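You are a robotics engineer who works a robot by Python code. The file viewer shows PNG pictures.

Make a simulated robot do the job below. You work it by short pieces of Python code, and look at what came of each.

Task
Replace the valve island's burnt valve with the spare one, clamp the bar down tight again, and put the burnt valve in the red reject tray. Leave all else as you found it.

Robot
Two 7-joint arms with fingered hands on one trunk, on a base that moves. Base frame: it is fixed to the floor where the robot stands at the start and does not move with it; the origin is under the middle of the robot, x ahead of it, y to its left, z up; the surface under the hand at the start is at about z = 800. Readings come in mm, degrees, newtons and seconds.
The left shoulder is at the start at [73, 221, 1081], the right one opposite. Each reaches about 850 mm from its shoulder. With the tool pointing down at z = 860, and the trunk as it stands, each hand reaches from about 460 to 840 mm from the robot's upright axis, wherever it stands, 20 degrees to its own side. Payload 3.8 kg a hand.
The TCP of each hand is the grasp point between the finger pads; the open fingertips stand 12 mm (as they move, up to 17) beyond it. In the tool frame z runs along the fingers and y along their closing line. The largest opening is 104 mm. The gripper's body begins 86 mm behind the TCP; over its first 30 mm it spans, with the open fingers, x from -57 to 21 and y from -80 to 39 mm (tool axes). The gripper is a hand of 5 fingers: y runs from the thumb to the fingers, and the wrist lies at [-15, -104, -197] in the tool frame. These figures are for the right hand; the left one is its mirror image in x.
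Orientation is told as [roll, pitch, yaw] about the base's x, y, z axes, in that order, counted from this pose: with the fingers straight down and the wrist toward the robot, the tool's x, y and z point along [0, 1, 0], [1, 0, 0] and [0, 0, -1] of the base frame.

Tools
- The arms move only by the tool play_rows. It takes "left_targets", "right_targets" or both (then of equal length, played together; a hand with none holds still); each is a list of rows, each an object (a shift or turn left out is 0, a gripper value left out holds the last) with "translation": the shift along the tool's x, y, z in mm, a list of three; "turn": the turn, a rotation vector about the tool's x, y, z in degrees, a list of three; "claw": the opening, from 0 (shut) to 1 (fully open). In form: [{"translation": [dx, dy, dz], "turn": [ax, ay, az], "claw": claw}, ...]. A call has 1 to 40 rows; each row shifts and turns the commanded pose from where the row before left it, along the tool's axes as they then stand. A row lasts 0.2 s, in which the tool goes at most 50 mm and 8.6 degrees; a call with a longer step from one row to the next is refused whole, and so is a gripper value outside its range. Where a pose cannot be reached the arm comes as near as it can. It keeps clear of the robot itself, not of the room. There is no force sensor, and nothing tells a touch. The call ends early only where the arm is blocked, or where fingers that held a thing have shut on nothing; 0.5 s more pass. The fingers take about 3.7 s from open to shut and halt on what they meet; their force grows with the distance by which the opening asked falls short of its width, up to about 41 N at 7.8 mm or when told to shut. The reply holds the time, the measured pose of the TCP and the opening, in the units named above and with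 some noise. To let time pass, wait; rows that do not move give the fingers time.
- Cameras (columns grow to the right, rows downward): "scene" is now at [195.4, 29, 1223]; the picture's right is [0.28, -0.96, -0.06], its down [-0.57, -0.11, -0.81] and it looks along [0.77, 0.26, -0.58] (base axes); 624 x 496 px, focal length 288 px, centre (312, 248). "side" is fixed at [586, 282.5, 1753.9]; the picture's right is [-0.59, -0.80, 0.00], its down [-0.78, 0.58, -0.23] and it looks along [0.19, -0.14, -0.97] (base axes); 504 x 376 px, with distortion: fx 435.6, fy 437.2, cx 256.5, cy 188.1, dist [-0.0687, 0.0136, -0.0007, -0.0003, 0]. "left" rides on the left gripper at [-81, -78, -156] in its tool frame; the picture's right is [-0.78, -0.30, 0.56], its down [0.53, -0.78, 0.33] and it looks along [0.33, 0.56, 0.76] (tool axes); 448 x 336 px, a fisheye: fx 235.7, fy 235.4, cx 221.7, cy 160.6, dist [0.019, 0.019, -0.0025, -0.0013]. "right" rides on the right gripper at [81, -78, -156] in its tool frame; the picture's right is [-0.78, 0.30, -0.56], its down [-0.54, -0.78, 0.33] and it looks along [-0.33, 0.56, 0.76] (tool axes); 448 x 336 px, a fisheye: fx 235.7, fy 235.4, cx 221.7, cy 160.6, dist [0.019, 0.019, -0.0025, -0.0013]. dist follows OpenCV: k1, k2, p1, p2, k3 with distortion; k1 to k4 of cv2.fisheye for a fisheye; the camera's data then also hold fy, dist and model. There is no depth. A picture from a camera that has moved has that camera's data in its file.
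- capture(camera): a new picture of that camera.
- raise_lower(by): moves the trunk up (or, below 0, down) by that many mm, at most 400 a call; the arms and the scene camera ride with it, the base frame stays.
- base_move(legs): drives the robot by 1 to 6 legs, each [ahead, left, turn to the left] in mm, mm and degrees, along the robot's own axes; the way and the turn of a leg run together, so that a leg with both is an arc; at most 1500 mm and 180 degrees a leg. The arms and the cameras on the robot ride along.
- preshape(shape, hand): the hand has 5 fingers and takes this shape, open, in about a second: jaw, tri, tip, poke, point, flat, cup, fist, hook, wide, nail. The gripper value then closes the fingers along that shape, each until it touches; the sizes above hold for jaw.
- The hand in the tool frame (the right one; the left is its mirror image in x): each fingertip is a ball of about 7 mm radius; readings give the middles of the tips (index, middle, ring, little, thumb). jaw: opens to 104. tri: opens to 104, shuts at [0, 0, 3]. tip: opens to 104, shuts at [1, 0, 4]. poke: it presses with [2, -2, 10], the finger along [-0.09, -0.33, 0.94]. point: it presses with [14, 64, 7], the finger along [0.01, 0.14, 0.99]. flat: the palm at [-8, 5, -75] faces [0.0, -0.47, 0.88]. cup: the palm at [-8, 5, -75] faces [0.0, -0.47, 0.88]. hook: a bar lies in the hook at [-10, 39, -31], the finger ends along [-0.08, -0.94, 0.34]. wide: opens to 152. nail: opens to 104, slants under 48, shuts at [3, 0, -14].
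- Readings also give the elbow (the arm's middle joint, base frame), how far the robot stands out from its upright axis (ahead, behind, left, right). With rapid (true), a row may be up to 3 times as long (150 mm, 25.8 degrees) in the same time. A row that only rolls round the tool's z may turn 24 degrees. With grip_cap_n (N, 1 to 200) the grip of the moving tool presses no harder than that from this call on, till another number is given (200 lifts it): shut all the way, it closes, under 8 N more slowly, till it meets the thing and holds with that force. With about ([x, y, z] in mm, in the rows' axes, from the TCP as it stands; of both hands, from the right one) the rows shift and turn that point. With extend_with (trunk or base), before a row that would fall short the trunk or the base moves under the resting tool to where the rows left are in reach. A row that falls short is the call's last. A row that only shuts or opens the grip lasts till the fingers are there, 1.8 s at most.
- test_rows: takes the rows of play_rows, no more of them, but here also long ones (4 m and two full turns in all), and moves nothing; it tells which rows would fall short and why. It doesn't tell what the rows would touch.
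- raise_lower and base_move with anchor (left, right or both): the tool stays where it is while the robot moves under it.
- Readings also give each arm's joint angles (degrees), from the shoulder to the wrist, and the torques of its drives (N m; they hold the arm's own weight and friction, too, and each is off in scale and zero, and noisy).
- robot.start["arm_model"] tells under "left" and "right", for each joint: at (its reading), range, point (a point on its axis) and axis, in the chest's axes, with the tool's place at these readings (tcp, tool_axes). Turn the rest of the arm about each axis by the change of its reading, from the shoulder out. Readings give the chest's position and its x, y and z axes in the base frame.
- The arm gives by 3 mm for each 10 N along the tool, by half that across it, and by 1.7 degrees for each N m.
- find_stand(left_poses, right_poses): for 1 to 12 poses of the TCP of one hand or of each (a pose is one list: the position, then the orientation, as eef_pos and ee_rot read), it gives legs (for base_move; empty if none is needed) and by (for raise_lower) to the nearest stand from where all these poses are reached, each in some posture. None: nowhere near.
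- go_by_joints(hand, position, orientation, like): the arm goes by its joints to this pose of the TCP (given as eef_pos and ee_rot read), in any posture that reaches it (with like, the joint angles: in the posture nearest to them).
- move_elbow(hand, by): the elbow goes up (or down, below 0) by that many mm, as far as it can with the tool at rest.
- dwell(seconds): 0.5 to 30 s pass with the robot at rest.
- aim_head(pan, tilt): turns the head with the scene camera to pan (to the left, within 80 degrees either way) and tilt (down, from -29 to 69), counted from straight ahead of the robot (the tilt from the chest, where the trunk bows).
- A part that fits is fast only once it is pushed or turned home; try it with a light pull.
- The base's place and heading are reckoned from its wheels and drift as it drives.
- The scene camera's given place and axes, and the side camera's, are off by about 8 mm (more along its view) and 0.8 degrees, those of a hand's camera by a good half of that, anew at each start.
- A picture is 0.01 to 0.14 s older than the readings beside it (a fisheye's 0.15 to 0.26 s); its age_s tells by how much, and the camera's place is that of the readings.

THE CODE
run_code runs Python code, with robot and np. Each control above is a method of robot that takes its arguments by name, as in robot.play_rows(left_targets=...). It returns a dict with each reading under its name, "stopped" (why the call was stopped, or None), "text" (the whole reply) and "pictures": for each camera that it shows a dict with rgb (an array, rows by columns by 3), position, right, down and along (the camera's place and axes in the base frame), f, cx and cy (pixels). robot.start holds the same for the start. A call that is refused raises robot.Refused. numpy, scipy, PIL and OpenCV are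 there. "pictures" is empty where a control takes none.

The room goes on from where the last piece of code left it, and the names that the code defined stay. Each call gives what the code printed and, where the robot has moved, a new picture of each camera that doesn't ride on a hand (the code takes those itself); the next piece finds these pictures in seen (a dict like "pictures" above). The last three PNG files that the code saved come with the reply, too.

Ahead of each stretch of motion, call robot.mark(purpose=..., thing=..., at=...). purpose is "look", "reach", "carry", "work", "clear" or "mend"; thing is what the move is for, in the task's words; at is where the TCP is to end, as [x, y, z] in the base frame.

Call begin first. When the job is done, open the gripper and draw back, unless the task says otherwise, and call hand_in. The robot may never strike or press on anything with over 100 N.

Request:
begin()

```text
The code runs in /workdir/runs/start0.
t: 0.0
left_eef_pos: [501.4, 350.8, 995.3]
left_ee_rot: [-0.1, 0.0, -0.1]
left_grip_width: 103.8
left_shape: jaw
left_fingertips: [[-5.2, 57.3, 2.8], [11.4, 59.0, 3.6], [29.1, 59.7, -0.3], [42.3, 57.2, -19.5], [0.6, -58.7, 1.6]]
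left_joint angles: [47.2, 44.1, 7.0, 117.9, 48.5, -111.8, 15.5]
left_joint torques: [7.46, 7.14, 5.66, 3.24, -0.25, 0.97, 0.09]
left_elbow: [212.0, 427.5, 928.2]
right_eef_pos: [593.9, -47.9, 971.4]
right_ee_rot: [0.0, -0.1, 0.0]
right_grip_width: 103.9
right_shape: jaw
right_fingertips: [[6.3, 57.2, 2.4], [-10.7, 59.1, 4.0], [-27.9, 58.4, -0.4], [-42.4, 56.7, -18.7], [-0.3, -58.8, 2.4]]
right_joint angles: [82.7, 21.2, -50.9, 97.3, 38.9, -101.9, 51.3]
right_joint torques: [15.27, -0.77, 6.59, 2.67, -0.61, 0.46, 0.25]
right_elbow: [340.6, -303.7, 1001.8]
trunk travel left (down, up): [-166.0, 291.0]
robot x, y, heading: [2.8, 1.3, 0.3]
stands out: [670.0, 316.0, 501.0, 380.0]
chest position: [33.5, 1.2, 1088.2]
chest axes: [[0.9756, 0.0, -0.2197], [0.0, 1.0, -0.0001], [0.2197, 0.0001, 0.9756]]
head pan, tilt: [16.4, 23.2]
at 0 s; pictures: scene, side
```

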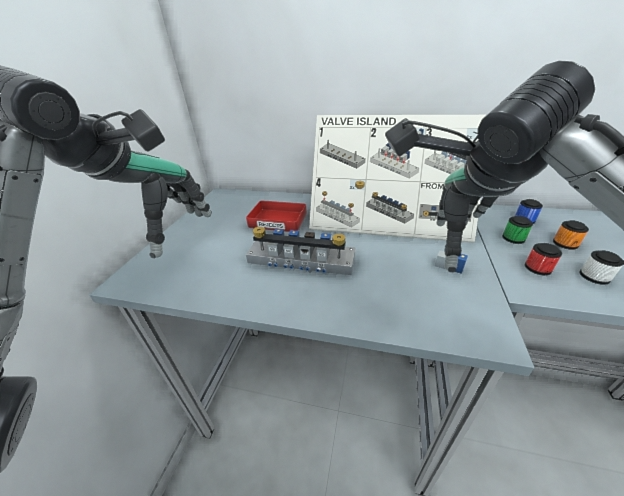

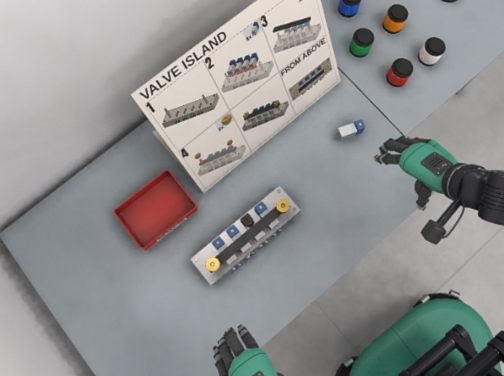

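```python
from PIL import Image
import cv2, json
print(robot.start.keys())
print(robot.start['arm_model'])
def save(p,name,box=None,s=2):
    im=Image.fromarray(np.asarray(p['rgb']).astype('uint8'))
    if box: im=im.crop(box)
    im=im.resize((int(im.width*s),int(im.height*s)),Image.BICUBIC)
    im.save(name)
P=robot.start['pictures']
for k in P: print(k,{a:b for a,b in P[k].items() if a!='rgb'})
save(P['scene'],'a.png',(230,100,490,290),5)
save(P['side'],'b.png',(100,0,380,300),4)
r=robot.capture(camera='right'); print(r['text'])
save(r['pictures']['right'],'c.png',None,2.5)
```

```text
dict_keys(['stopped', 'text', 't', 'left_eef_pos', 'left_ee_rot', 'left_grip_width', 'left_shape', 'left_fingertips', 'left_joint angles', 'left_joint torques', 'left_elbow', 'right_eef_pos', 'right_ee_rot', 'right_grip_width', 'right_shape', 'right_fingertips', 'right_joint angles', 'right_joint torques', 'right_elbow', 'trunk travel left (down, up)', 'robot x, y, heading', 'stands out', 'chest position', 'chest axes', 'head pan, tilt', 'pictures', 'arm_model'])
{'left': {'at': [47.16, 44.07, 7.02, 117.85, 48.48, -111.84, 15.45], 'range': [[-66.0, 170.0], [-23.0, 147.0], [-147.0, 147.0], [2.0, 144.0], [-164.0, 164.0], [-115.0, 115.0], [-172.0, 172.0]], 'point': [[39.6, 152.0, 0.2], [39.6, 221.0, 0.2], [85.8, 282.0, -42.6], [211.6, 426.7, -119.1], [264.8, 420.2, -24.2], [330.6, 365.0, 181.6], [372.6, 365.0, 146.1]], 'axis': [[0.0, -1.0, -0.0001], [0.6797, 0.0, 0.7335], [-0.527, -0.6956, 0.4883], [0.5895, -0.7131, -0.3796], [-0.2951, 0.2473, -0.9229], [-0.1723, -0.9639, -0.2032], [-0.7626, -0.0001, 0.6469]], 'slides': [False, False, False, False, False, False, False], 'tcp': [475.9, 350.0, 12.2], 'tool_axes': [[-0.0001, 1.0, 0.0001], [0.9756, 0.0001, 0.2197], [0.2197, 0.0001, -0.9756]]},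 'right': {'at': [82.72, 21.21, -50.94, 97.28, 38.93, -101.93, 51.31], 'range': [[-66.0, 170.0], [-23.0, 147.0], [-147.0, 147.0], [2.0, 144.0], [-164.0, 164.0], [-115.0, 115.0], [-172.0, 172.0]], 'point': [[39.6, -152.2, 0.2], [39.6, -221.2, 0.2], [120.6, -252.9, -10.1], [320.3, -305.4, -16.8], [373.8, -233.2, 44.9], [426.9, -62.8, 178.7], [468.8, -62.8, 143.0]], 'axis': [[0.0, -1.0, -0.0001], [-0.1264, 0.0001, -0.992], [0.9248, -0.3618, -0.1179], [-0.128, -0.5875, 0.7991], [0.2384, 0.7638, 0.5998], [0.5054, -0.6249, 0.595], [0.7621, -0.0001, -0.6474]], 'slides': [False, False, False, False, False, False, False], 'tcp': [572.0, -47.8, 9.1], 'tool_axes': [[-0.0001, 1.0, -0.0002], [0.9757, 0.0001, 0.2191], [0.2191, -0.0002, -0.9757]]}}
scene {'position': array([ 195.4,   29. , 1223. ]), 'right': array([ 0.2755, -0.9593, -0.062 ]), 'down': array([-0.5713, -0.1115, -0.8132]), 'along': array([ 0.7732,  0.2594, -0.5787]), 'f': 288.2, 'cx': 312.0, 'cy': 248.0, 'age_s': 0.048}
right {'position': array([ 515.2,   32.4, 1127.6]), 'right': array([ 0.297 , -0.7751,  0.5576]), 'down': array([-0.7769, -0.5357, -0.3308]), 'along': array([ 0.5551, -0.335 , -0.7612]), 'f': 235.7, 'cx': 221.7, 'cy': 160.6, 'fy': 235.4, 'dist': array([ 0.019 ,  0.019 , -0.0025, -0.0013]), 'model': 'fisheye', 'age_s': 0.191}
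left {'position': array([ 423.5,  268.4, 1151.8]), 'right': array([-0.2955, -0.7769, -0.5559]), 'down': array([-0.7777,  0.5336, -0.3323]), 'along': array([ 0.5548,  0.3343, -0.7619]), 'f': 235.7, 'cx': 221.7, 'cy': 160.6, 'fy': 235.4, 'dist': array([ 0.019 ,  0.019 , -0.0025, -0.0013]), 'model': 'fisheye', 'age_s': 0.227}
side {'position': array([ 586. ,  282.5, 1753.9]), 'right': array([-0.5944, -0.8042,  0.    ]), 'down': array([-0.7817,  0.5778, -0.2347]), 'along': array([ 0.1887, -0.1395, -0.9721]), 'f': 435.6, 'cx': 256.5, 'cy': 188.1, 'fy': 437.2, 'dist': array([-0.0687,  0.0136, -0.0007, -0.0003,  0.    ]), 'model': 'radial', 'age_s': 0.052}
taken
at 0 s; pictures: a.png, b.png, c.png
```

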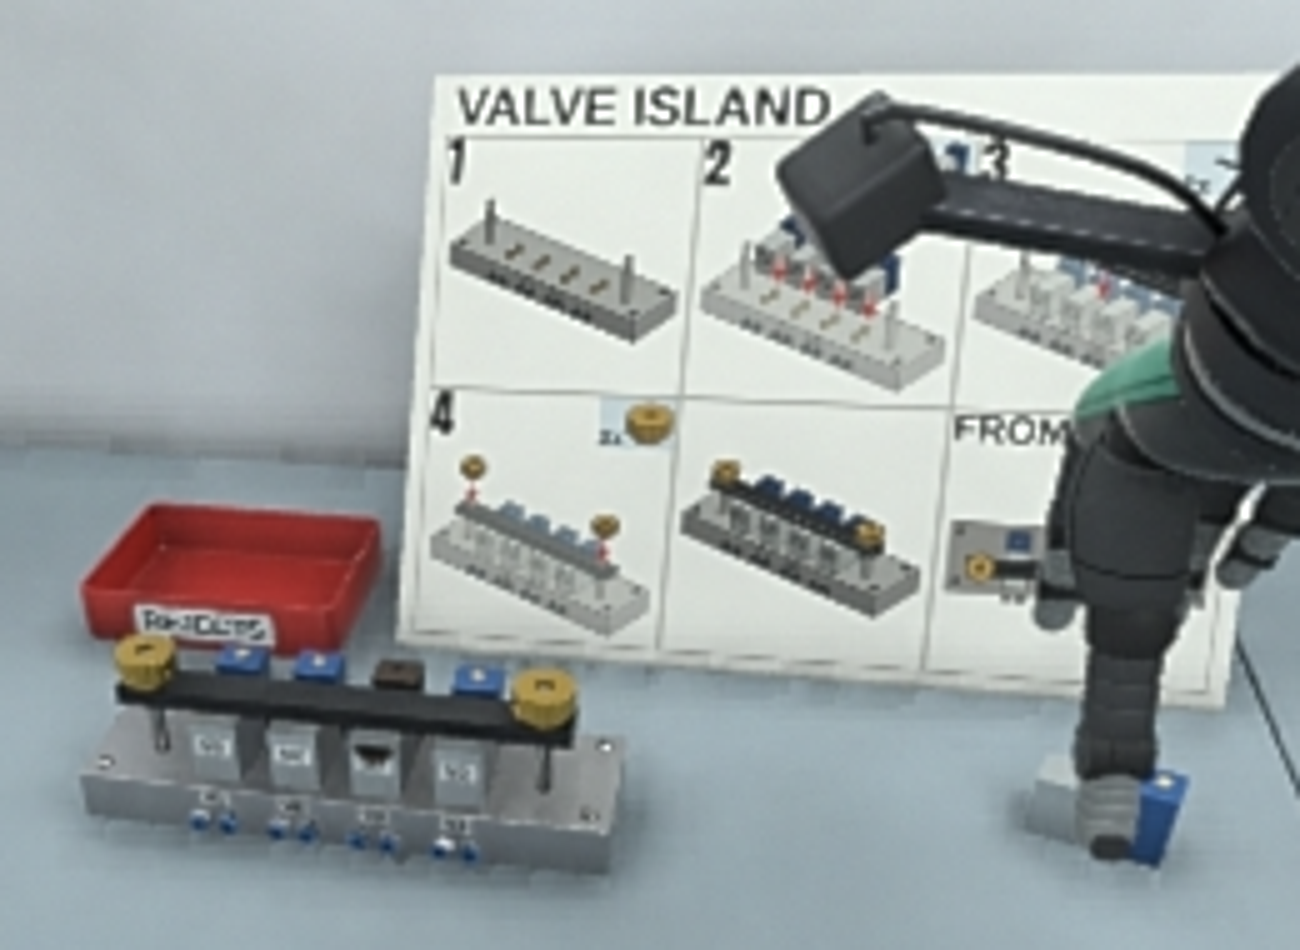

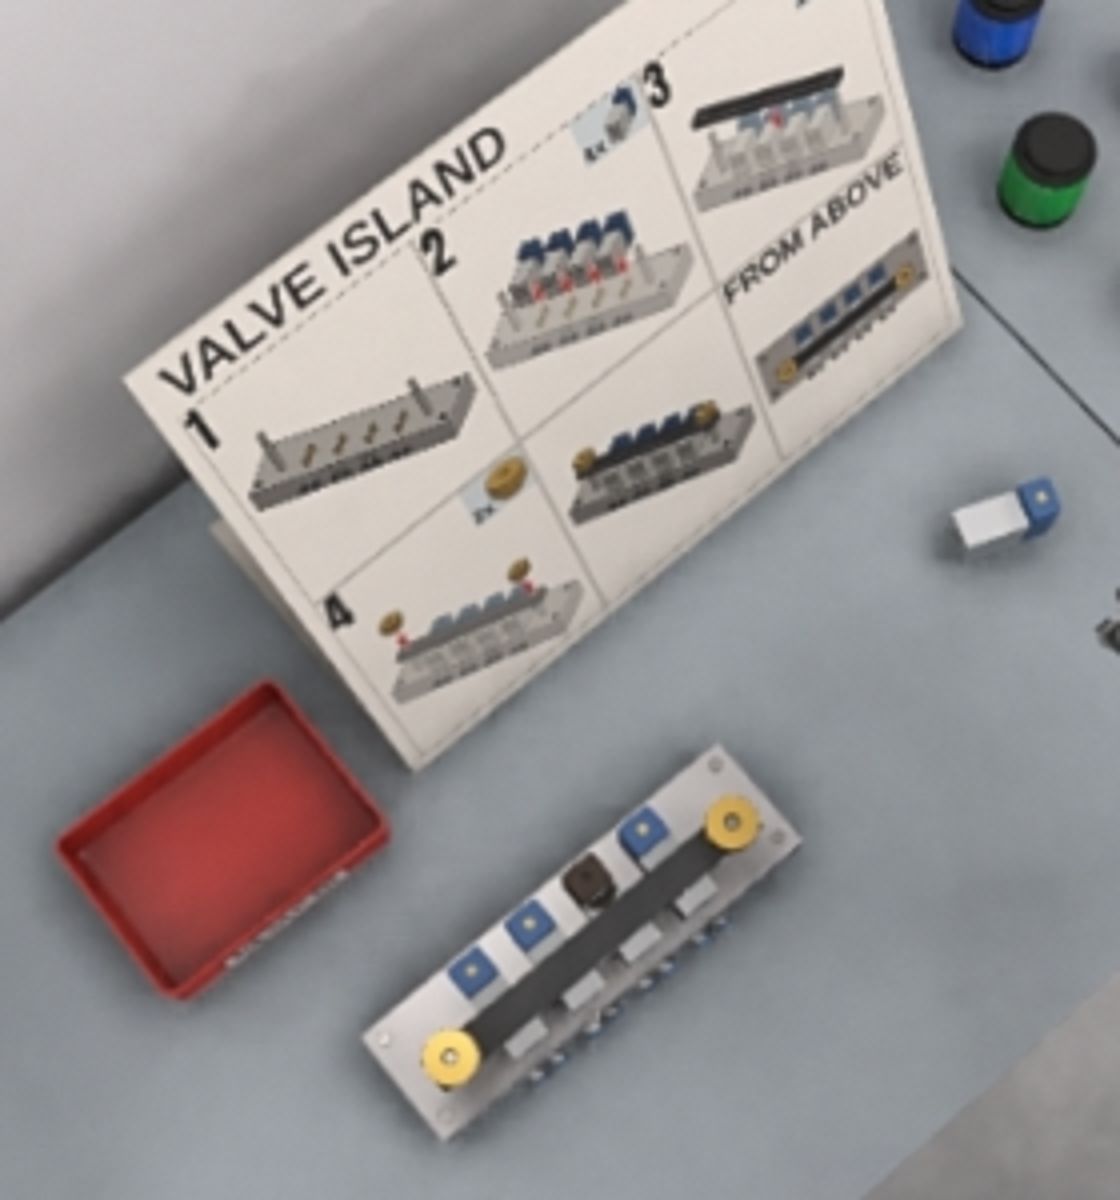

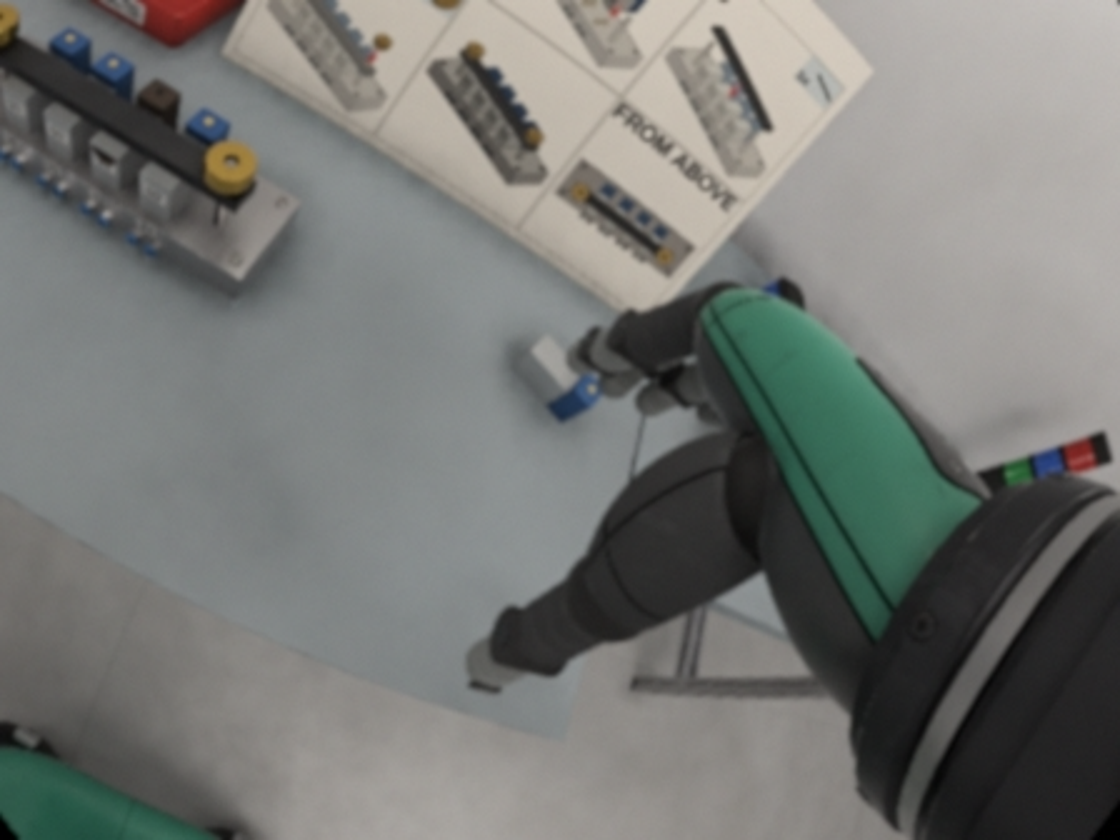

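```python
from scipy.spatial.transform import Rotation as Rot
from scipy.optimize import least_squares
def cap(cam,n=6):
    ps=[robot.capture(camera=cam)['pictures'][cam] for _ in range(n)]
    p=dict(ps[-1]); p['rgb']=np.mean([q['rgb'].astype(float) for q in ps],0)
    for k in ['position','right','down','along']: p[k]=np.mean([q[k] for q in ps],0)
    return p
def Rm(p):
    R=np.array([p['right'],p['down'],p['along']],float)
    u,s,vt=np.linalg.svd(R); return u@vt
def KK(p): return np.array([[p['f'],0,p['cx']],[0,p.get('fy',p['f']),p['cy']],[0,0,1.]])
def proj(p,X):
    X=np.atleast_2d(np.array(X,float)); c=(X-p['position'])@Rm(p).T
    x=c[:,0]/c[:,2]; y=c[:,1]/c[:,2]; m=p.get('model')
    if m=='fisheye':
        r=np.hypot(c[:,0],c[:,1]); th=np.arctan2(r,c[:,2]); k=p['dist']
        td=th*(1+k[0]*th**2+k[1]*th**4+k[2]*th**6+k[3]*th**8); r=np.maximum(r,1e-9)
        x=td*c[:,0]/r; y=td*c[:,1]/r
    elif m=='radial':
        k1,k2,p1,p2,k3=p['dist']; r2=x*x+y*y; f=1+k1*r2+k2*r2**2+k3*r2**3
        x,y=x*f+2*p1*x*y+p2*(r2+2*x*x), y*f+p1*(r2+2*y*y)+2*p2*x*y
    return np.stack([p['f']*x+p['cx'],p.get('fy',p['f'])*y+p['cy']],1)
def ray(p,uv):
    uv=np.array(uv,float).reshape(1,1,2); m=p.get('model')
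    if m=='fisheye': n=cv2.fisheye.undistortPoints(uv,KK(p),np.array(p['dist'],float))
    elif m=='radial': n=cv2.undistortPoints(uv,KK(p),np.array(p['dist'],float))
    else: n=cv2.undistortPoints(uv,KK(p),None)
    d=Rm(p).T@np.array([n[0,0,0],n[0,0,1],1.]); return np.array(p['position'],float),d/np.linalg.norm(d)
def onz(p,uv,z):
    o,d=ray(p,uv); return o+d*(z-o[2])/d[2]
def tri(obs):
    A=np.zeros((3,3));b=np.zeros(3)
    for p,uv in obs:
        o,d=ray(p,uv); M=np.eye(3)-np.outer(d,d); A+=M;b+=M@o
    X=np.linalg.solve(A,b)
    return X,[np.round(proj(p,X)[0]-uv,1) for p,uv in obs]
from PIL import ImageDraw
def zoom(p,name,box=None,s=6,pts=None,step=10,gamma=1.0,lines=None):
    a=np.clip(np.asarray(p['rgb'],float),0,255); a=255*(a/255)**gamma
    if box is None: box=(0,0,a.shape[1],a.shape[0])
    box=tuple(int(b) for b in box)
    im=Image.fromarray(a.astype('uint8')).crop(box); im=im.resize((int(im.width*s),int(im.height*s)),Image.BICUBIC)
    d=ImageDraw.Draw(im)
    f=lambda u,v:((u-box[0]+.5)*s,(v-box[1]+.5)*s)
    for u in range((box[0]//step+1)*step,box[2],step):
        x=f(u,0)[0]; d.line([(x,0),(x,8)],fill=(255,255,0)); d.text((x+2,8),str(u),fill=(255,0,255))
    for v in range((box[1]//step+1)*step,box[3],step):
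        y=f(0,v)[1]; d.line([(0,y),(8,y)],fill=(255,255,0)); d.text((10,y-5),str(v),fill=(255,0,255))
    if pts is not None:
        for u,v in pts:
            x,y=f(u,v); d.ellipse([x-1.5,y-1.5,x+1.5,y+1.5],fill=(255,0,0))
    if lines is not None:
        for L in lines: d.line([f(u,v) for u,v in L],fill=(0,255,0))
    im.save(name)
np.set_printoptions(precision=2,suppress=True)
C0={c:cap(c,10) for c in ['scene','side','left','right']}
zoom(C0['left'],'a.png',None,2.5,step=50)
zoom(C0['scene'],'b.png',(240,215,365,285),10)
zoom(C0['side'],'c.png',(185,180,310,290),9)
```

```text
at 0 s; pictures: a.png, b.png, c.png
```

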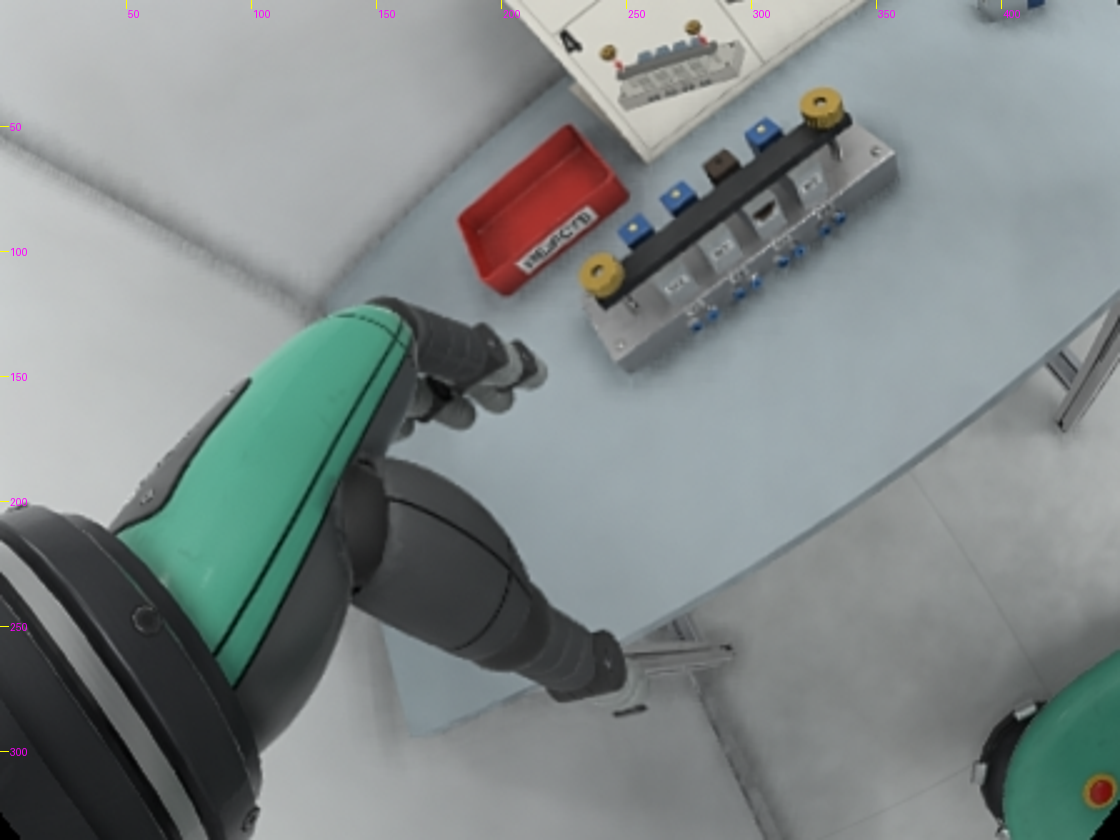

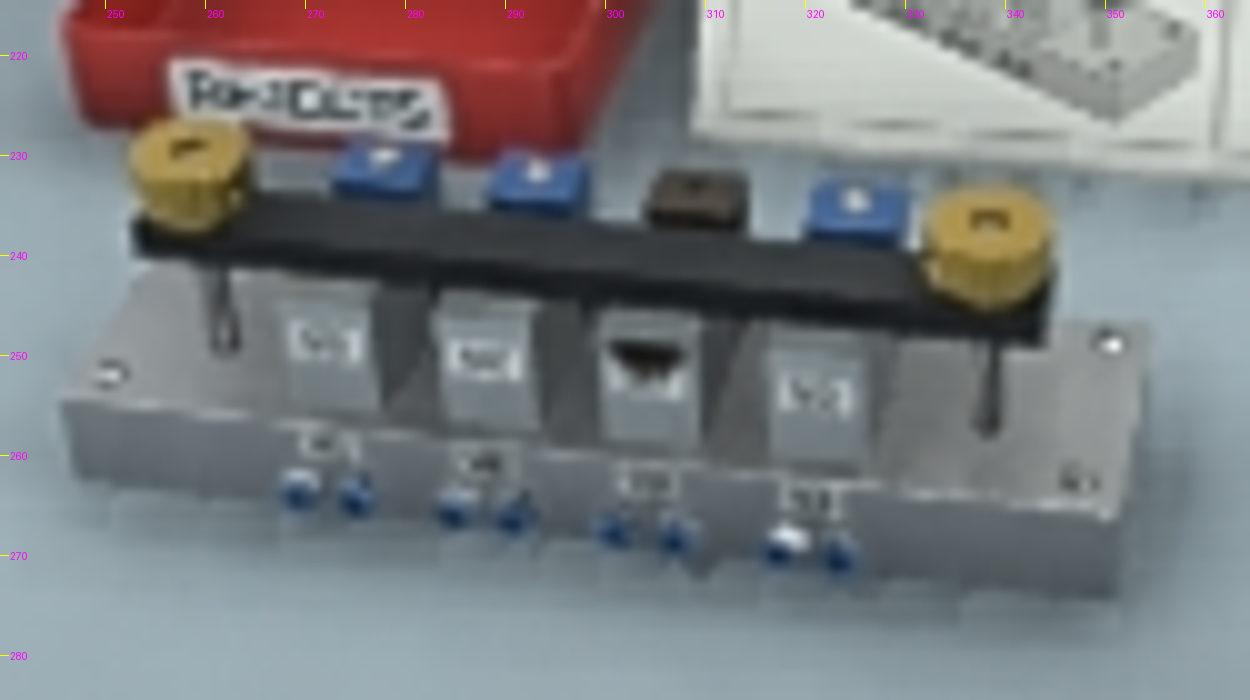

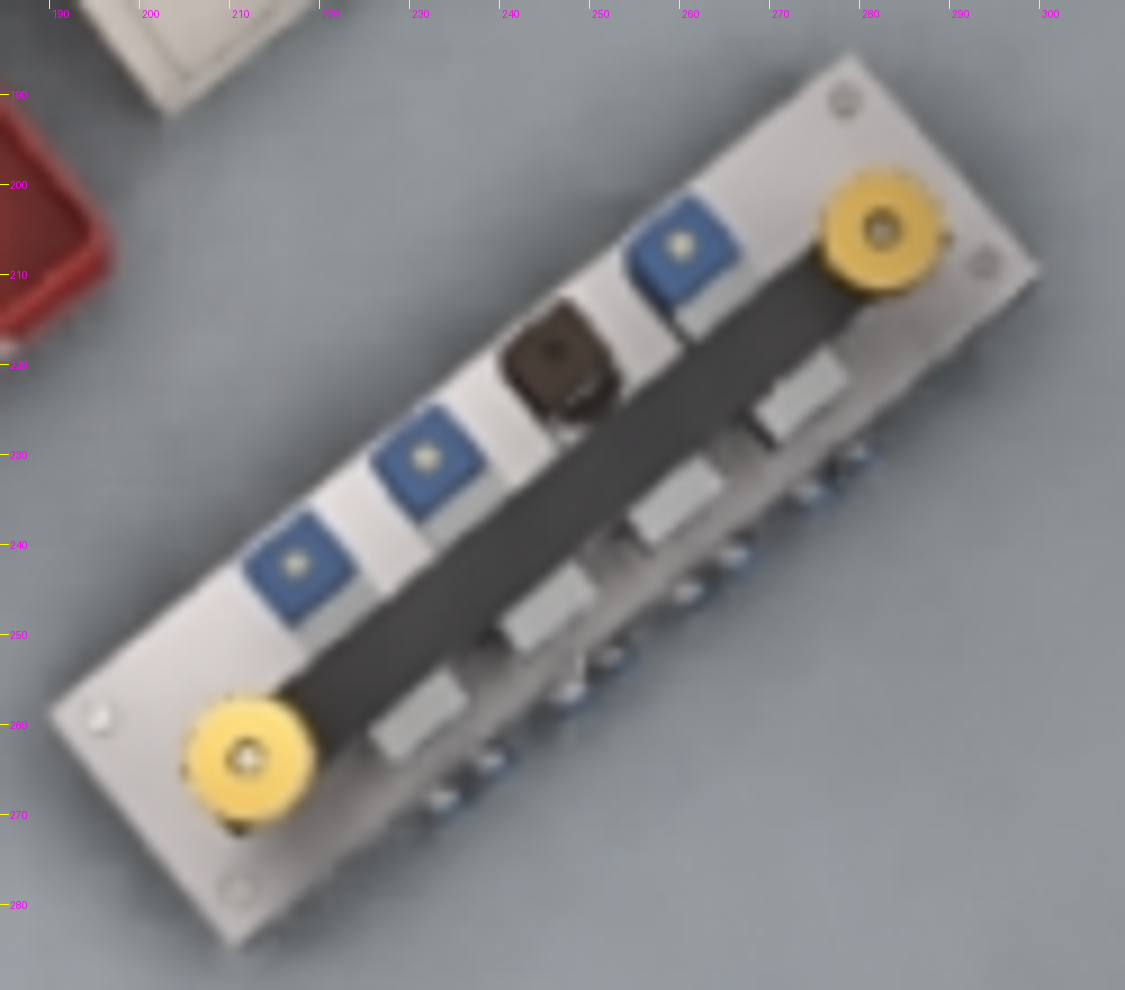

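```python
zoom(C0['left'],'a.png',(225,25,370,155),8)
zoom(C0['right'],'b.png',(0,0,130,125),8)
zoom(C0['right'],'c.png',(190,110,270,180),12)
```

```text
at 0 s; pictures: a.png, b.png, c.png
```

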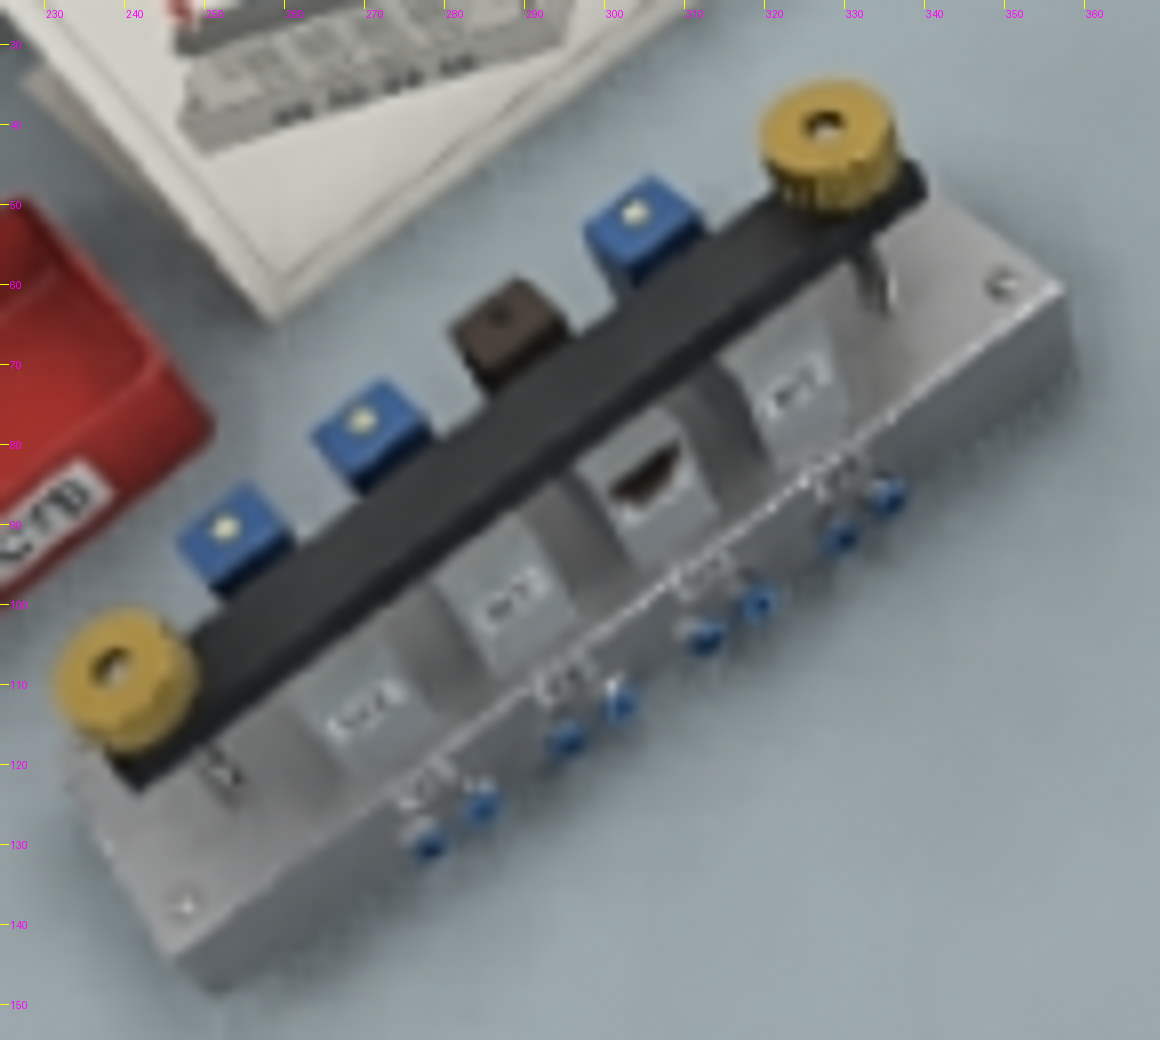

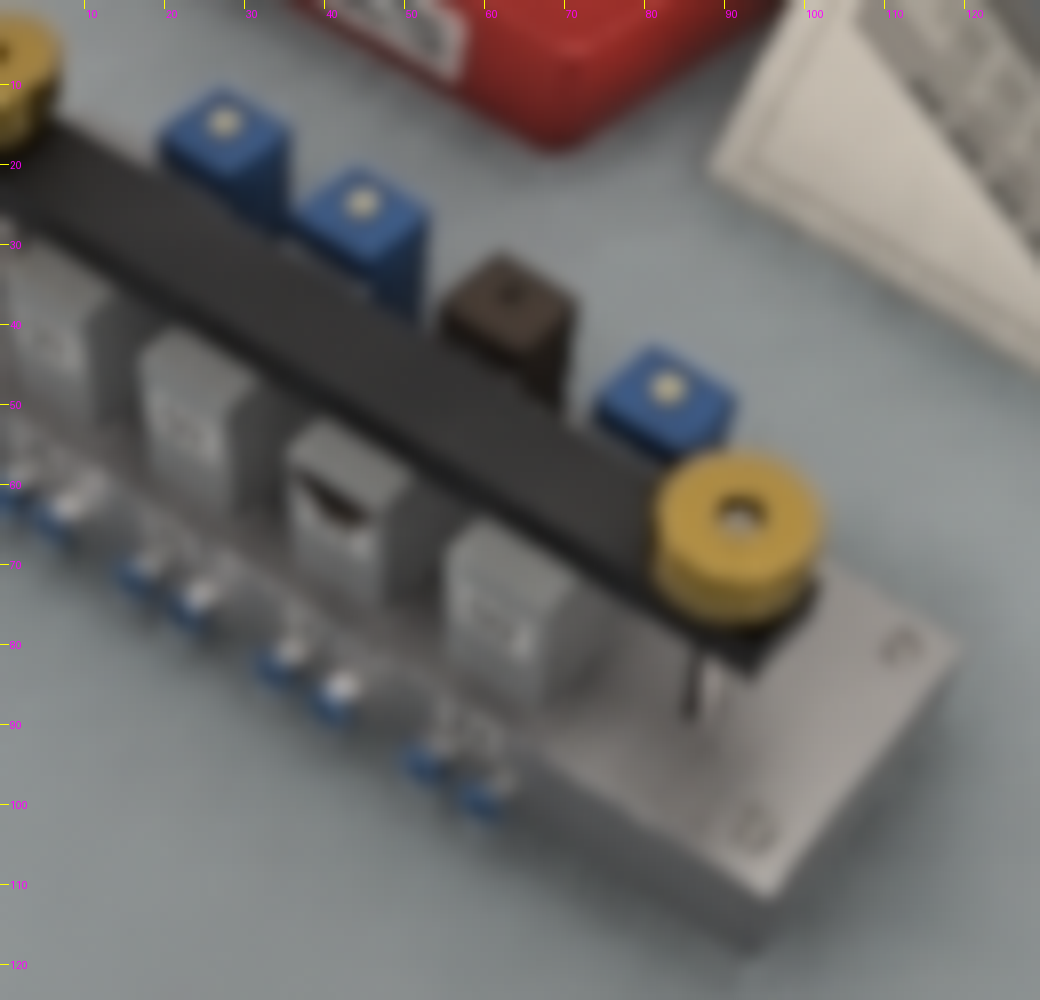

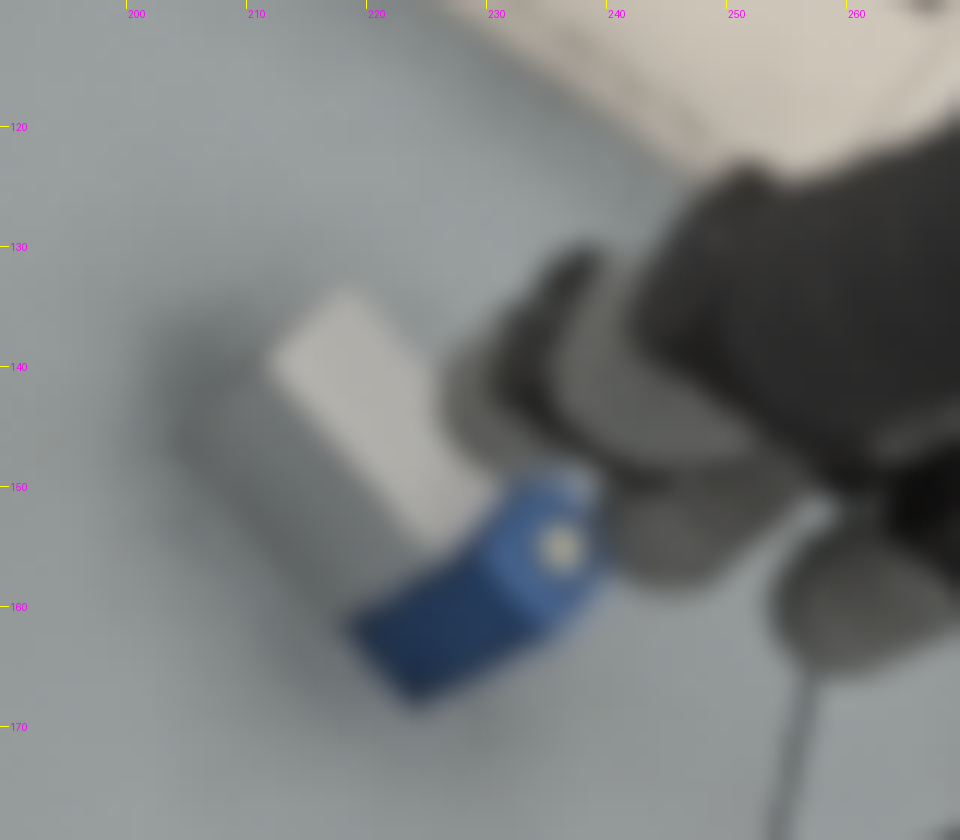

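```python
zoom(C0['side'],'a.png',(150,0,345,185),6)
zoom(C0['scene'],'b.png',(312,122,470,235),8)
zoom(C0['side'],'c.png',(325,105,380,155),16)
```

```text
at 0 s; pictures: a.png, b.png, c.png
```

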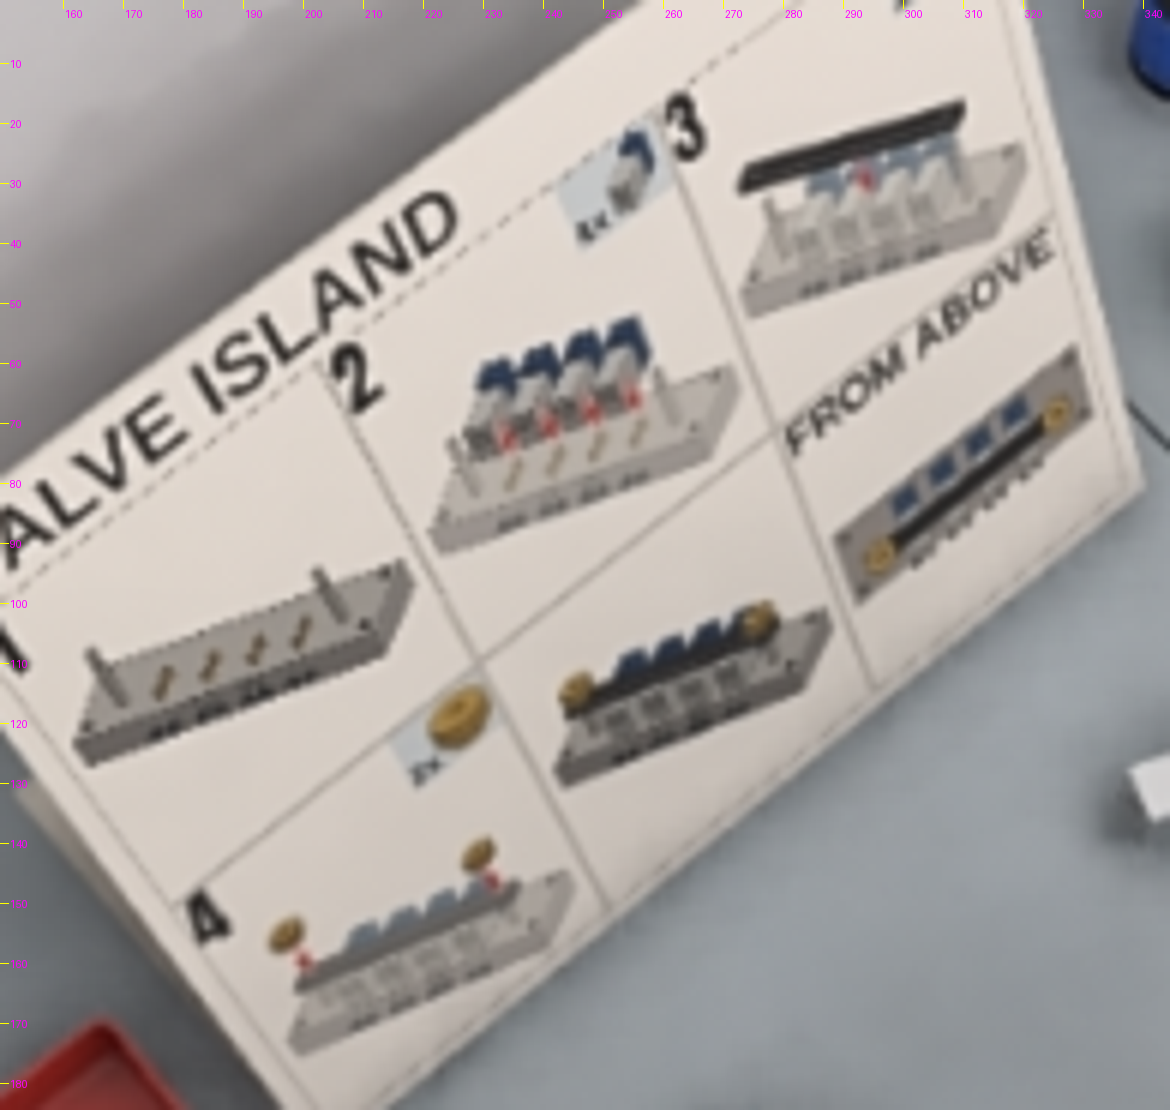

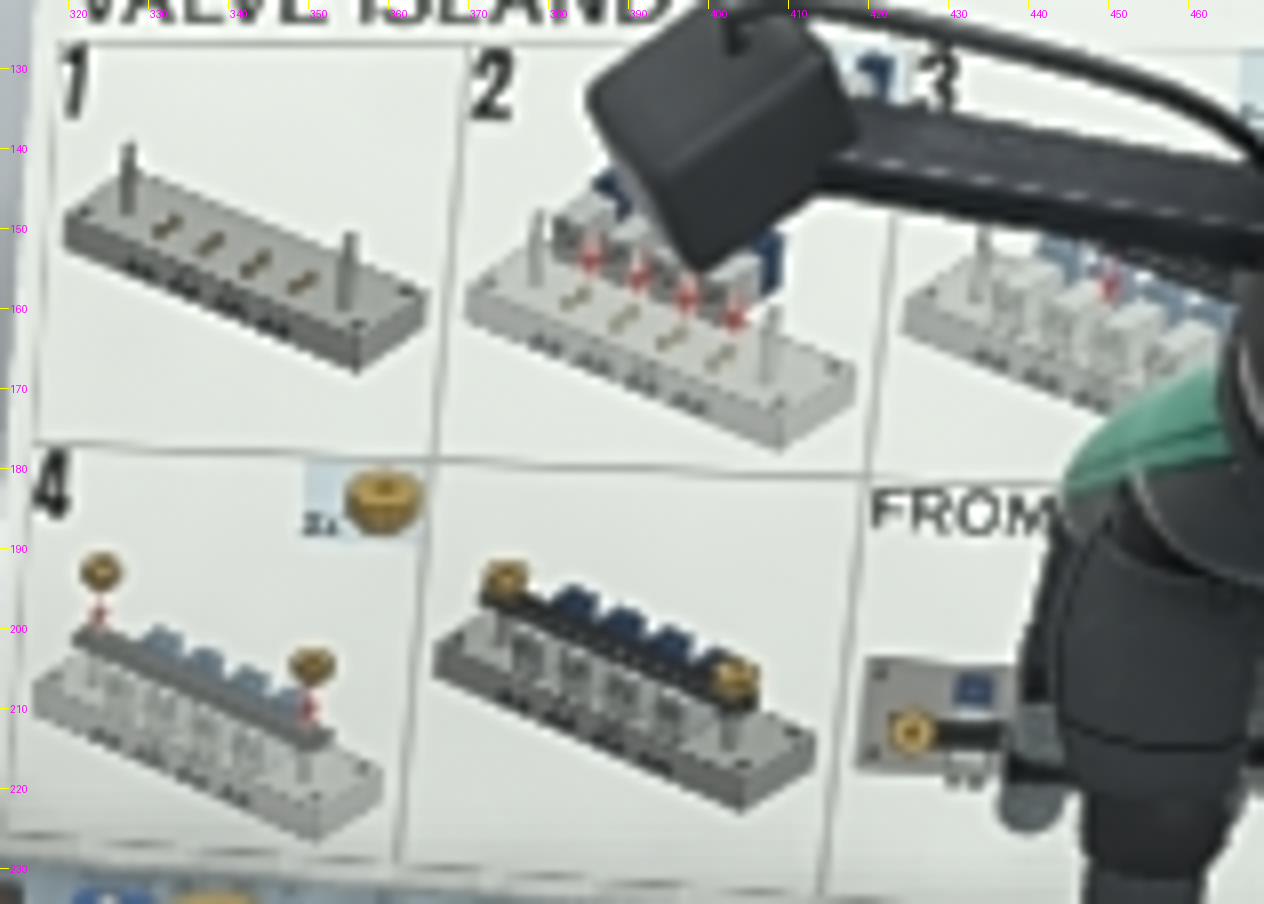

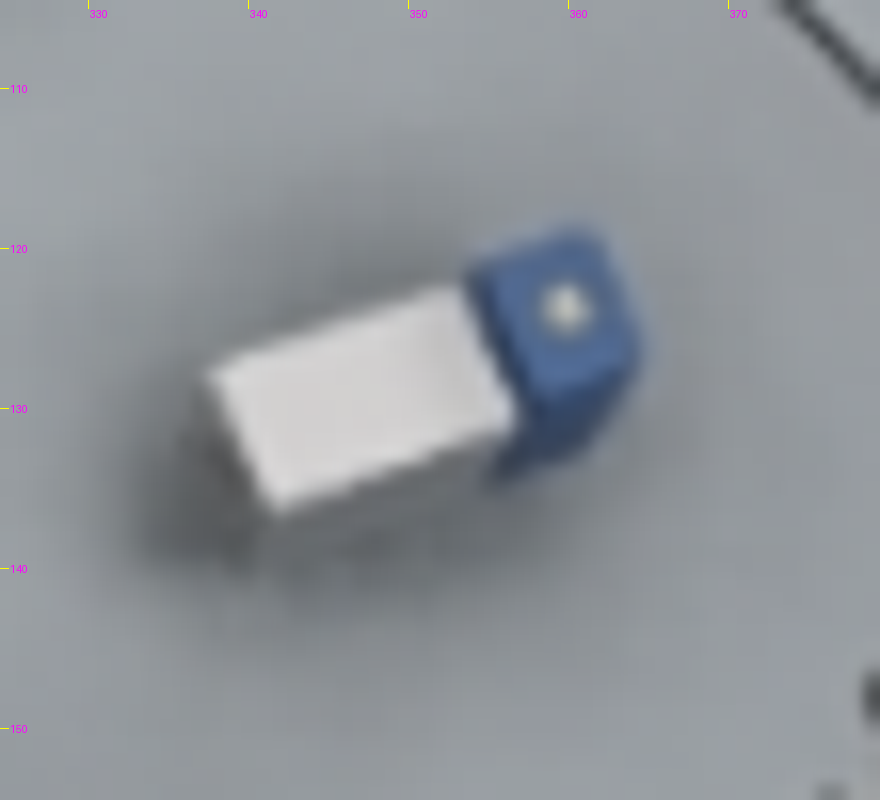

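```python
def px(box,s,d): return {k:np.array([box[0]+v[0]/s-.5,box[1]+v[1]/s-.5]) for k,v in d.items()}
OBS=[]  # (cam, picture, {name:uv})
o=px((240,215),10,dict(nutL=(189,152),nutR=(990,221),led1=(385,156),led2=(538,171),led3=(696,186),led4=(856,200),FL=(60,400),FR=(1117,513),BR=(1152,326),sFL=(110,375),sFR=(1078,482),sBR=(1111,343),bFL=(75,475),bFR=(1113,597),post=(697,130)))
o.update(px((230,100),5,dict(sp=(1165,781)))); OBS.append(('scene',C0['scene'],o))
o=px((185,180),9,dict(nutL=(247,759),nutR=(882,230),led1=(296,564),led2=(426,457),led3=(554,350),led4=(680,245),FL=(233,948),FR=(1040,268),BR=(850,52),BL=(48,714),sFL=(237,890),sFR=(984,264),sBR=(845,101),sBL=(98,718),post=(170,119)))
o.update(px((325,105),16,dict(sp=(566,308)))); OBS.append(('side',C0['side'],o))
o=px((225,25),8,dict(nutL=(112,667),nutR=(825,126),led1=(226,528),led2=(363,420),led3=(501,316),led4=(636,212),FL=(168,955),FR=(1063,288),sFL=(184,908),sFR=(1003,286),bFL=(213,997),bFR=(1078,375),post=(273,323))); OBS.append(('left',C0['left'],o))
o=px((0,0),8,dict(nutR=(740,513),led1=(225,122),led2=(362,203),led3=(511,292),led4=(668,388),FR=(769,897),BR=(964,646),sFR=(752,828),sBR=(901,648),bFR=(752,952),post=(708,170)))
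o.update(px((190,110),12,dict(sp=(561,548)))); OBS.append(('right',C0['right'],o))
CAMS=['scene','side','left','right']
CORR={c:np.zeros(6) for c in CAMS}
def corr(p,e):
    q=dict(p); R=Rm(p); q['position']=np.array(p['position'])+R.T@e[:3]
    R2=Rot.from_rotvec(np.radians(e[3:])).as_matrix()@R
    q['right'],q['down'],q['along']=R2; return q
def BA(OBS,show=True):
    cnt={}
    for c,p,o in OBS:
        for k in o: cnt.setdefault(k,[]).append((p,o[k]))
    names=[k for k in cnt if len(cnt[k])>1]
    X0=np.array([tri(cnt[k])[0] for k in names])
    sig={'scene':[5,5,8,.5,.5,.5],'side':[5,5,8,.5,.5,.5],'left':[2.5,2.5,4,.3,.3,.3],'right':[2.5,2.5,4,.3,.3,.3]}
    def f(x):
        E={c:x[6*i:6*i+6] for i,c in enumerate(CAMS)}; X=x[24:].reshape(-1,3); r=[E[c]/sig[c] for c in CAMS]
        for c,p,o in OBS:
            ks=[k for k in o if k in names]
            r.append(((proj(corr(p,E[c]),X[[names.index(k) for k in ks]])-np.array([o[k] for k in ks]))/0.4).ravel())
        return np.concatenate(r)
    s=least_squares(f,np.r_[np.zeros(24),X0.ravel()],loss='soft_l1',f_scale=2)
    E={c:s.x[6*i:6*i+6] for i,c in enumerate(CAMS)}; X=dict(zip(names,s.x[24:].reshape(-1,3)))
    sd=np.sqrt(np.diag(np.linalg.inv(s.jac.T@s.jac)))
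    if show:
        print('rms px',np.sqrt(np.mean(s.fun[24:]**2))*.4)
        for c in E: print(c,E[c])
        for i,k in enumerate(X): print(k,X[k],sd[24+3*i:27+3*i])
    return E,X
CORR,PT=BA(OBS)
```

```text
rms px 0.1949001071788018
scene [-3.34 -0.75 -0.35  0.29  0.1   0.67]
side [-2.41 -1.6   1.02 -0.01  0.52 -0.28]
left [-0.11 -1.1   1.88 -0.17  0.08  0.28]
right [-0.    1.96 -1.78  0.12  0.27 -0.09]
nutL [692.69 327.24 879.62] [3.76 2.83 4.53]
nutR [703.39 142.76 878.83] [3.69 2.18 4.38]
led1 [723.86 293.76 862.63] [4.   2.68 4.67]
led2 [725.99 255.75 862.57] [3.98 2.48 4.63]
led3 [728.48 217.7  861.95] [3.98 2.34 4.62]
led4 [730.68 179.65 861.93] [3.99 2.26 4.61]
FL [665.91 358.09 823.52] [3.73 3.16 5.28]
FR [680.35 109.03 821.43] [3.65 2.29 5.03]
BR [750.68 113.18 822.22] [4.33 2.37 5.2 ]
sFL [675.64 350.02 823.36] [3.81 3.11 5.29]
sFR [689.06 119.44 822.59] [3.72 2.28 5.03]
sBR [741.26 121.93 822.7 ] [4.24 2.35 5.17]
bFL [666.54 359.23 799.76] [4.34 3.41 6.08]
bFR [680.73 110.22 796.12] [3.8  2.38 5.48]
post [841.59 255.77 803.1 ] [5.34 2.76 5.59]
sp [ 752.59 -118.03  833.36] [4.6  3.84 5.45]
at 0 s; pictures: none, as the robot has not moved
```

```python
import time
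AM=robot.start['arm_model']
R0=np.array([[0,1,0],[1,0,0],[0,0,-1.]]).T
def Rt(rpy): return Rot.from_euler('xyz',rpy,degrees=True).as_matrix()@R0
def rpy_of(R): return Rot.from_matrix(R@R0.T).as_euler('xyz',degrees=True)
def rodr(a,t):
    K=np.array([[0,-a[2],a[1]],[a[2],0,-a[0]],[-a[1],a[0],0]]); return np.eye(3)+np.sin(t)*K+(1-np.cos(t))*K@K
def fk(h,q,cp,ca,full=False):
    m=AM[h]; R=np.array(ca,float).T; t=np.array(cp,float); pts=[];axs=[]
    for i in range(7):
        a=np.array(m['axis'][i]);a=a/np.linalg.norm(a); p=np.array(m['point'][i])
        pts.append(R@p+t); axs.append(R@a)
        Ri=rodr(a,np.radians(q[i]-m['at'][i])); t=t+R@(p-Ri@p); R=R@Ri
    P=R@np.array(m['tcp'])+t; RR=R@np.array(m['tool_axes']).T
    return (P,RR,np.array(pts),np.array(axs)) if full else (P,RR)
S=robot.start
for h in ['left','right']:
    P,R=fk(h,S[h+'_joint angles'],S['chest position'],S['chest axes']); print(P,rpy_of(R))
def ik(h,P,R,q0,cp,ca,n=60,marg=3):
    q=np.array(q0,float); rg=np.array(AM[h]['range']); lo=rg[:,0]+marg; hi=rg[:,1]-marg; mid=rg.mean(1); half=(rg[:,1]-rg[:,0])/2
    for it in range(n):
        p,r,pts,axs=fk(h,q,cp,ca,True)
        e=np.r_[(P-p)/300,Rot.from_matrix(R@r.T).as_rotvec()]
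        J=np.vstack([np.cross(axs,p-pts).T/300,axs.T])
        Ji=J.T@np.linalg.inv(J@J.T+1e-3*np.eye(6))
        u=(q-mid)/half; g=-u**5*0.15*(it<n-15)
        dq=Ji@e+(np.eye(7)-Ji@J)@g
        dq*=min(1,0.3/max(1e-9,np.abs(dq).max()))
        q=np.clip(q+np.degrees(dq),lo,hi)
    p,r=fk(h,q,cp,ca)
    return q,np.linalg.norm(P-p)+5*np.degrees(np.linalg.norm(Rot.from_matrix(R@r.T).as_rotvec()))
def yawrange(h,P,cp,ca,y0=None):
    y0=(-30 if h=='left' else 40) if y0 is None else y0
    q0,e=ik(h,np.array(P,float),Rt([0,0,y0]),S[h+'_joint angles'],cp,ca)
    if e>2: return None
    out=[]
    for sg in (-1,1):
        q=q0;y=y0
        while abs(y)<220:
            q2,e=ik(h,np.array(P,float),Rt([0,0,y+sg*10]),q,cp,ca,n=30)
            if e>2: break
            q=q2;y+=sg*10
        out.append(y)
    return out
cp=np.array(S['chest position']);ca=S['chest axes']
t0=time.time()
for d in [(0,0,0),(60,0,0),(60,100,0),(60,100,100),(120,100,100),(120,200,100)]:
    print(d,[(n,h[0],yawrange(h,P,cp+d,ca)) for n,h,P in [('nL','left',(693,327,882)),('nR','left',(703,143,882)),('nR','right',(703,143,882)),('bar','right',(698,235,862)),('sp','left',(758,-100,825)),('tray','left',(870,330,830))]])
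print(time.time()-t0)
side=corr(C0['side'],CORR['side']);sc=corr(C0['scene'],CORR['scene'])
print('table',[onz(sc,u,798) for u in [(92,295),(533,368),(205,190)]])
print('tray',[onz(side,(100+u/4,v/4),830) for u,v in [(57,848),(270,680),(392,830),(178,1000)]])
print('poster',tri([(side,(130.5,94.5)),(sc,(316.5,114.5))]),tri([(side,(340,80.5)),(sc,(475,241))]))
```

```text
[500.54 351.   996.  ] [ 0.01 -0.1   0.  ]
[593.62 -46.47 971.61] [ 0.02 -0.01  0.03]
(0, 0, 0) [('nL', 'l', [-60, 100]), ('nR', 'l', [-70, 80]), ('nR', 'r', None), ('bar', 'r', None), ('sp', 'l', None), ('tray', 'l', None)]
(60, 0, 0) [('nL', 'l', [-90, 120]), ('nR', 'l', [-110, 100]), ('nR', 'r', [-20, 80]), ('bar', 'r', None), ('sp', 'l', [-50, 10]), ('tray', 'l', None)]
(60, 100, 0) [('nL', 'l', [-110, 110]), ('nR', 'l', [-100, 80]), ('nR', 'r', [-60, 90]), ('bar', 'r', [-20, 80]), ('sp', 'l', None), ('tray', 'l', None)]
(60, 100, 100) [('nL', 'l', [-100, 80]), ('nR', 'l', [-100, 80]), ('nR', 'r', [-50, 90]), ('bar', 'r', [-20, 70]), ('sp', 'l', None), ('tray', 'l', None)]
(120, 100, 100) [('nL', 'l', [-150, 130]), ('nR', 'l', [-140, 110]), ('nR', 'r', [-80, 120]), ('bar', 'r', [-30, 100]), ('sp', 'l', None), ('tray', 'l', [-30, 50])]
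(120, 200, 100) [('nL', 'l', [-160, 130]), ('nR', 'l', [-120, 70]), ('nR', 'r', [-110, 140]), ('bar', 'r', [-80, 120]), ('sp', 'l', None), ('tray', 'l', [-30, 30])]
3.8390023708343506
table [array([485.35, 645.94, 798.  ]), array([ 526.52, -200.57,  798.  ]), array([1025.53,  715.36,  798.  ])]
tray [array([915.75, 437.36, 830.  ]), array([924.26, 291.01, 830.  ]), array([814.62, 284.71, 830.  ]), array([807.6 , 428.92, 830.  ])]
poster (array([ 991.36,  265.04, 1064.4 ]), [array([ 0.2, -0.2]), array([-0.2,  0.1])]) (array([ 872.84, -167.16,  797.55]), [array([ 0.1, -0.1]), array([-0.2,  0. ])])
at 0 s; pictures: none, as the robot has not moved
```

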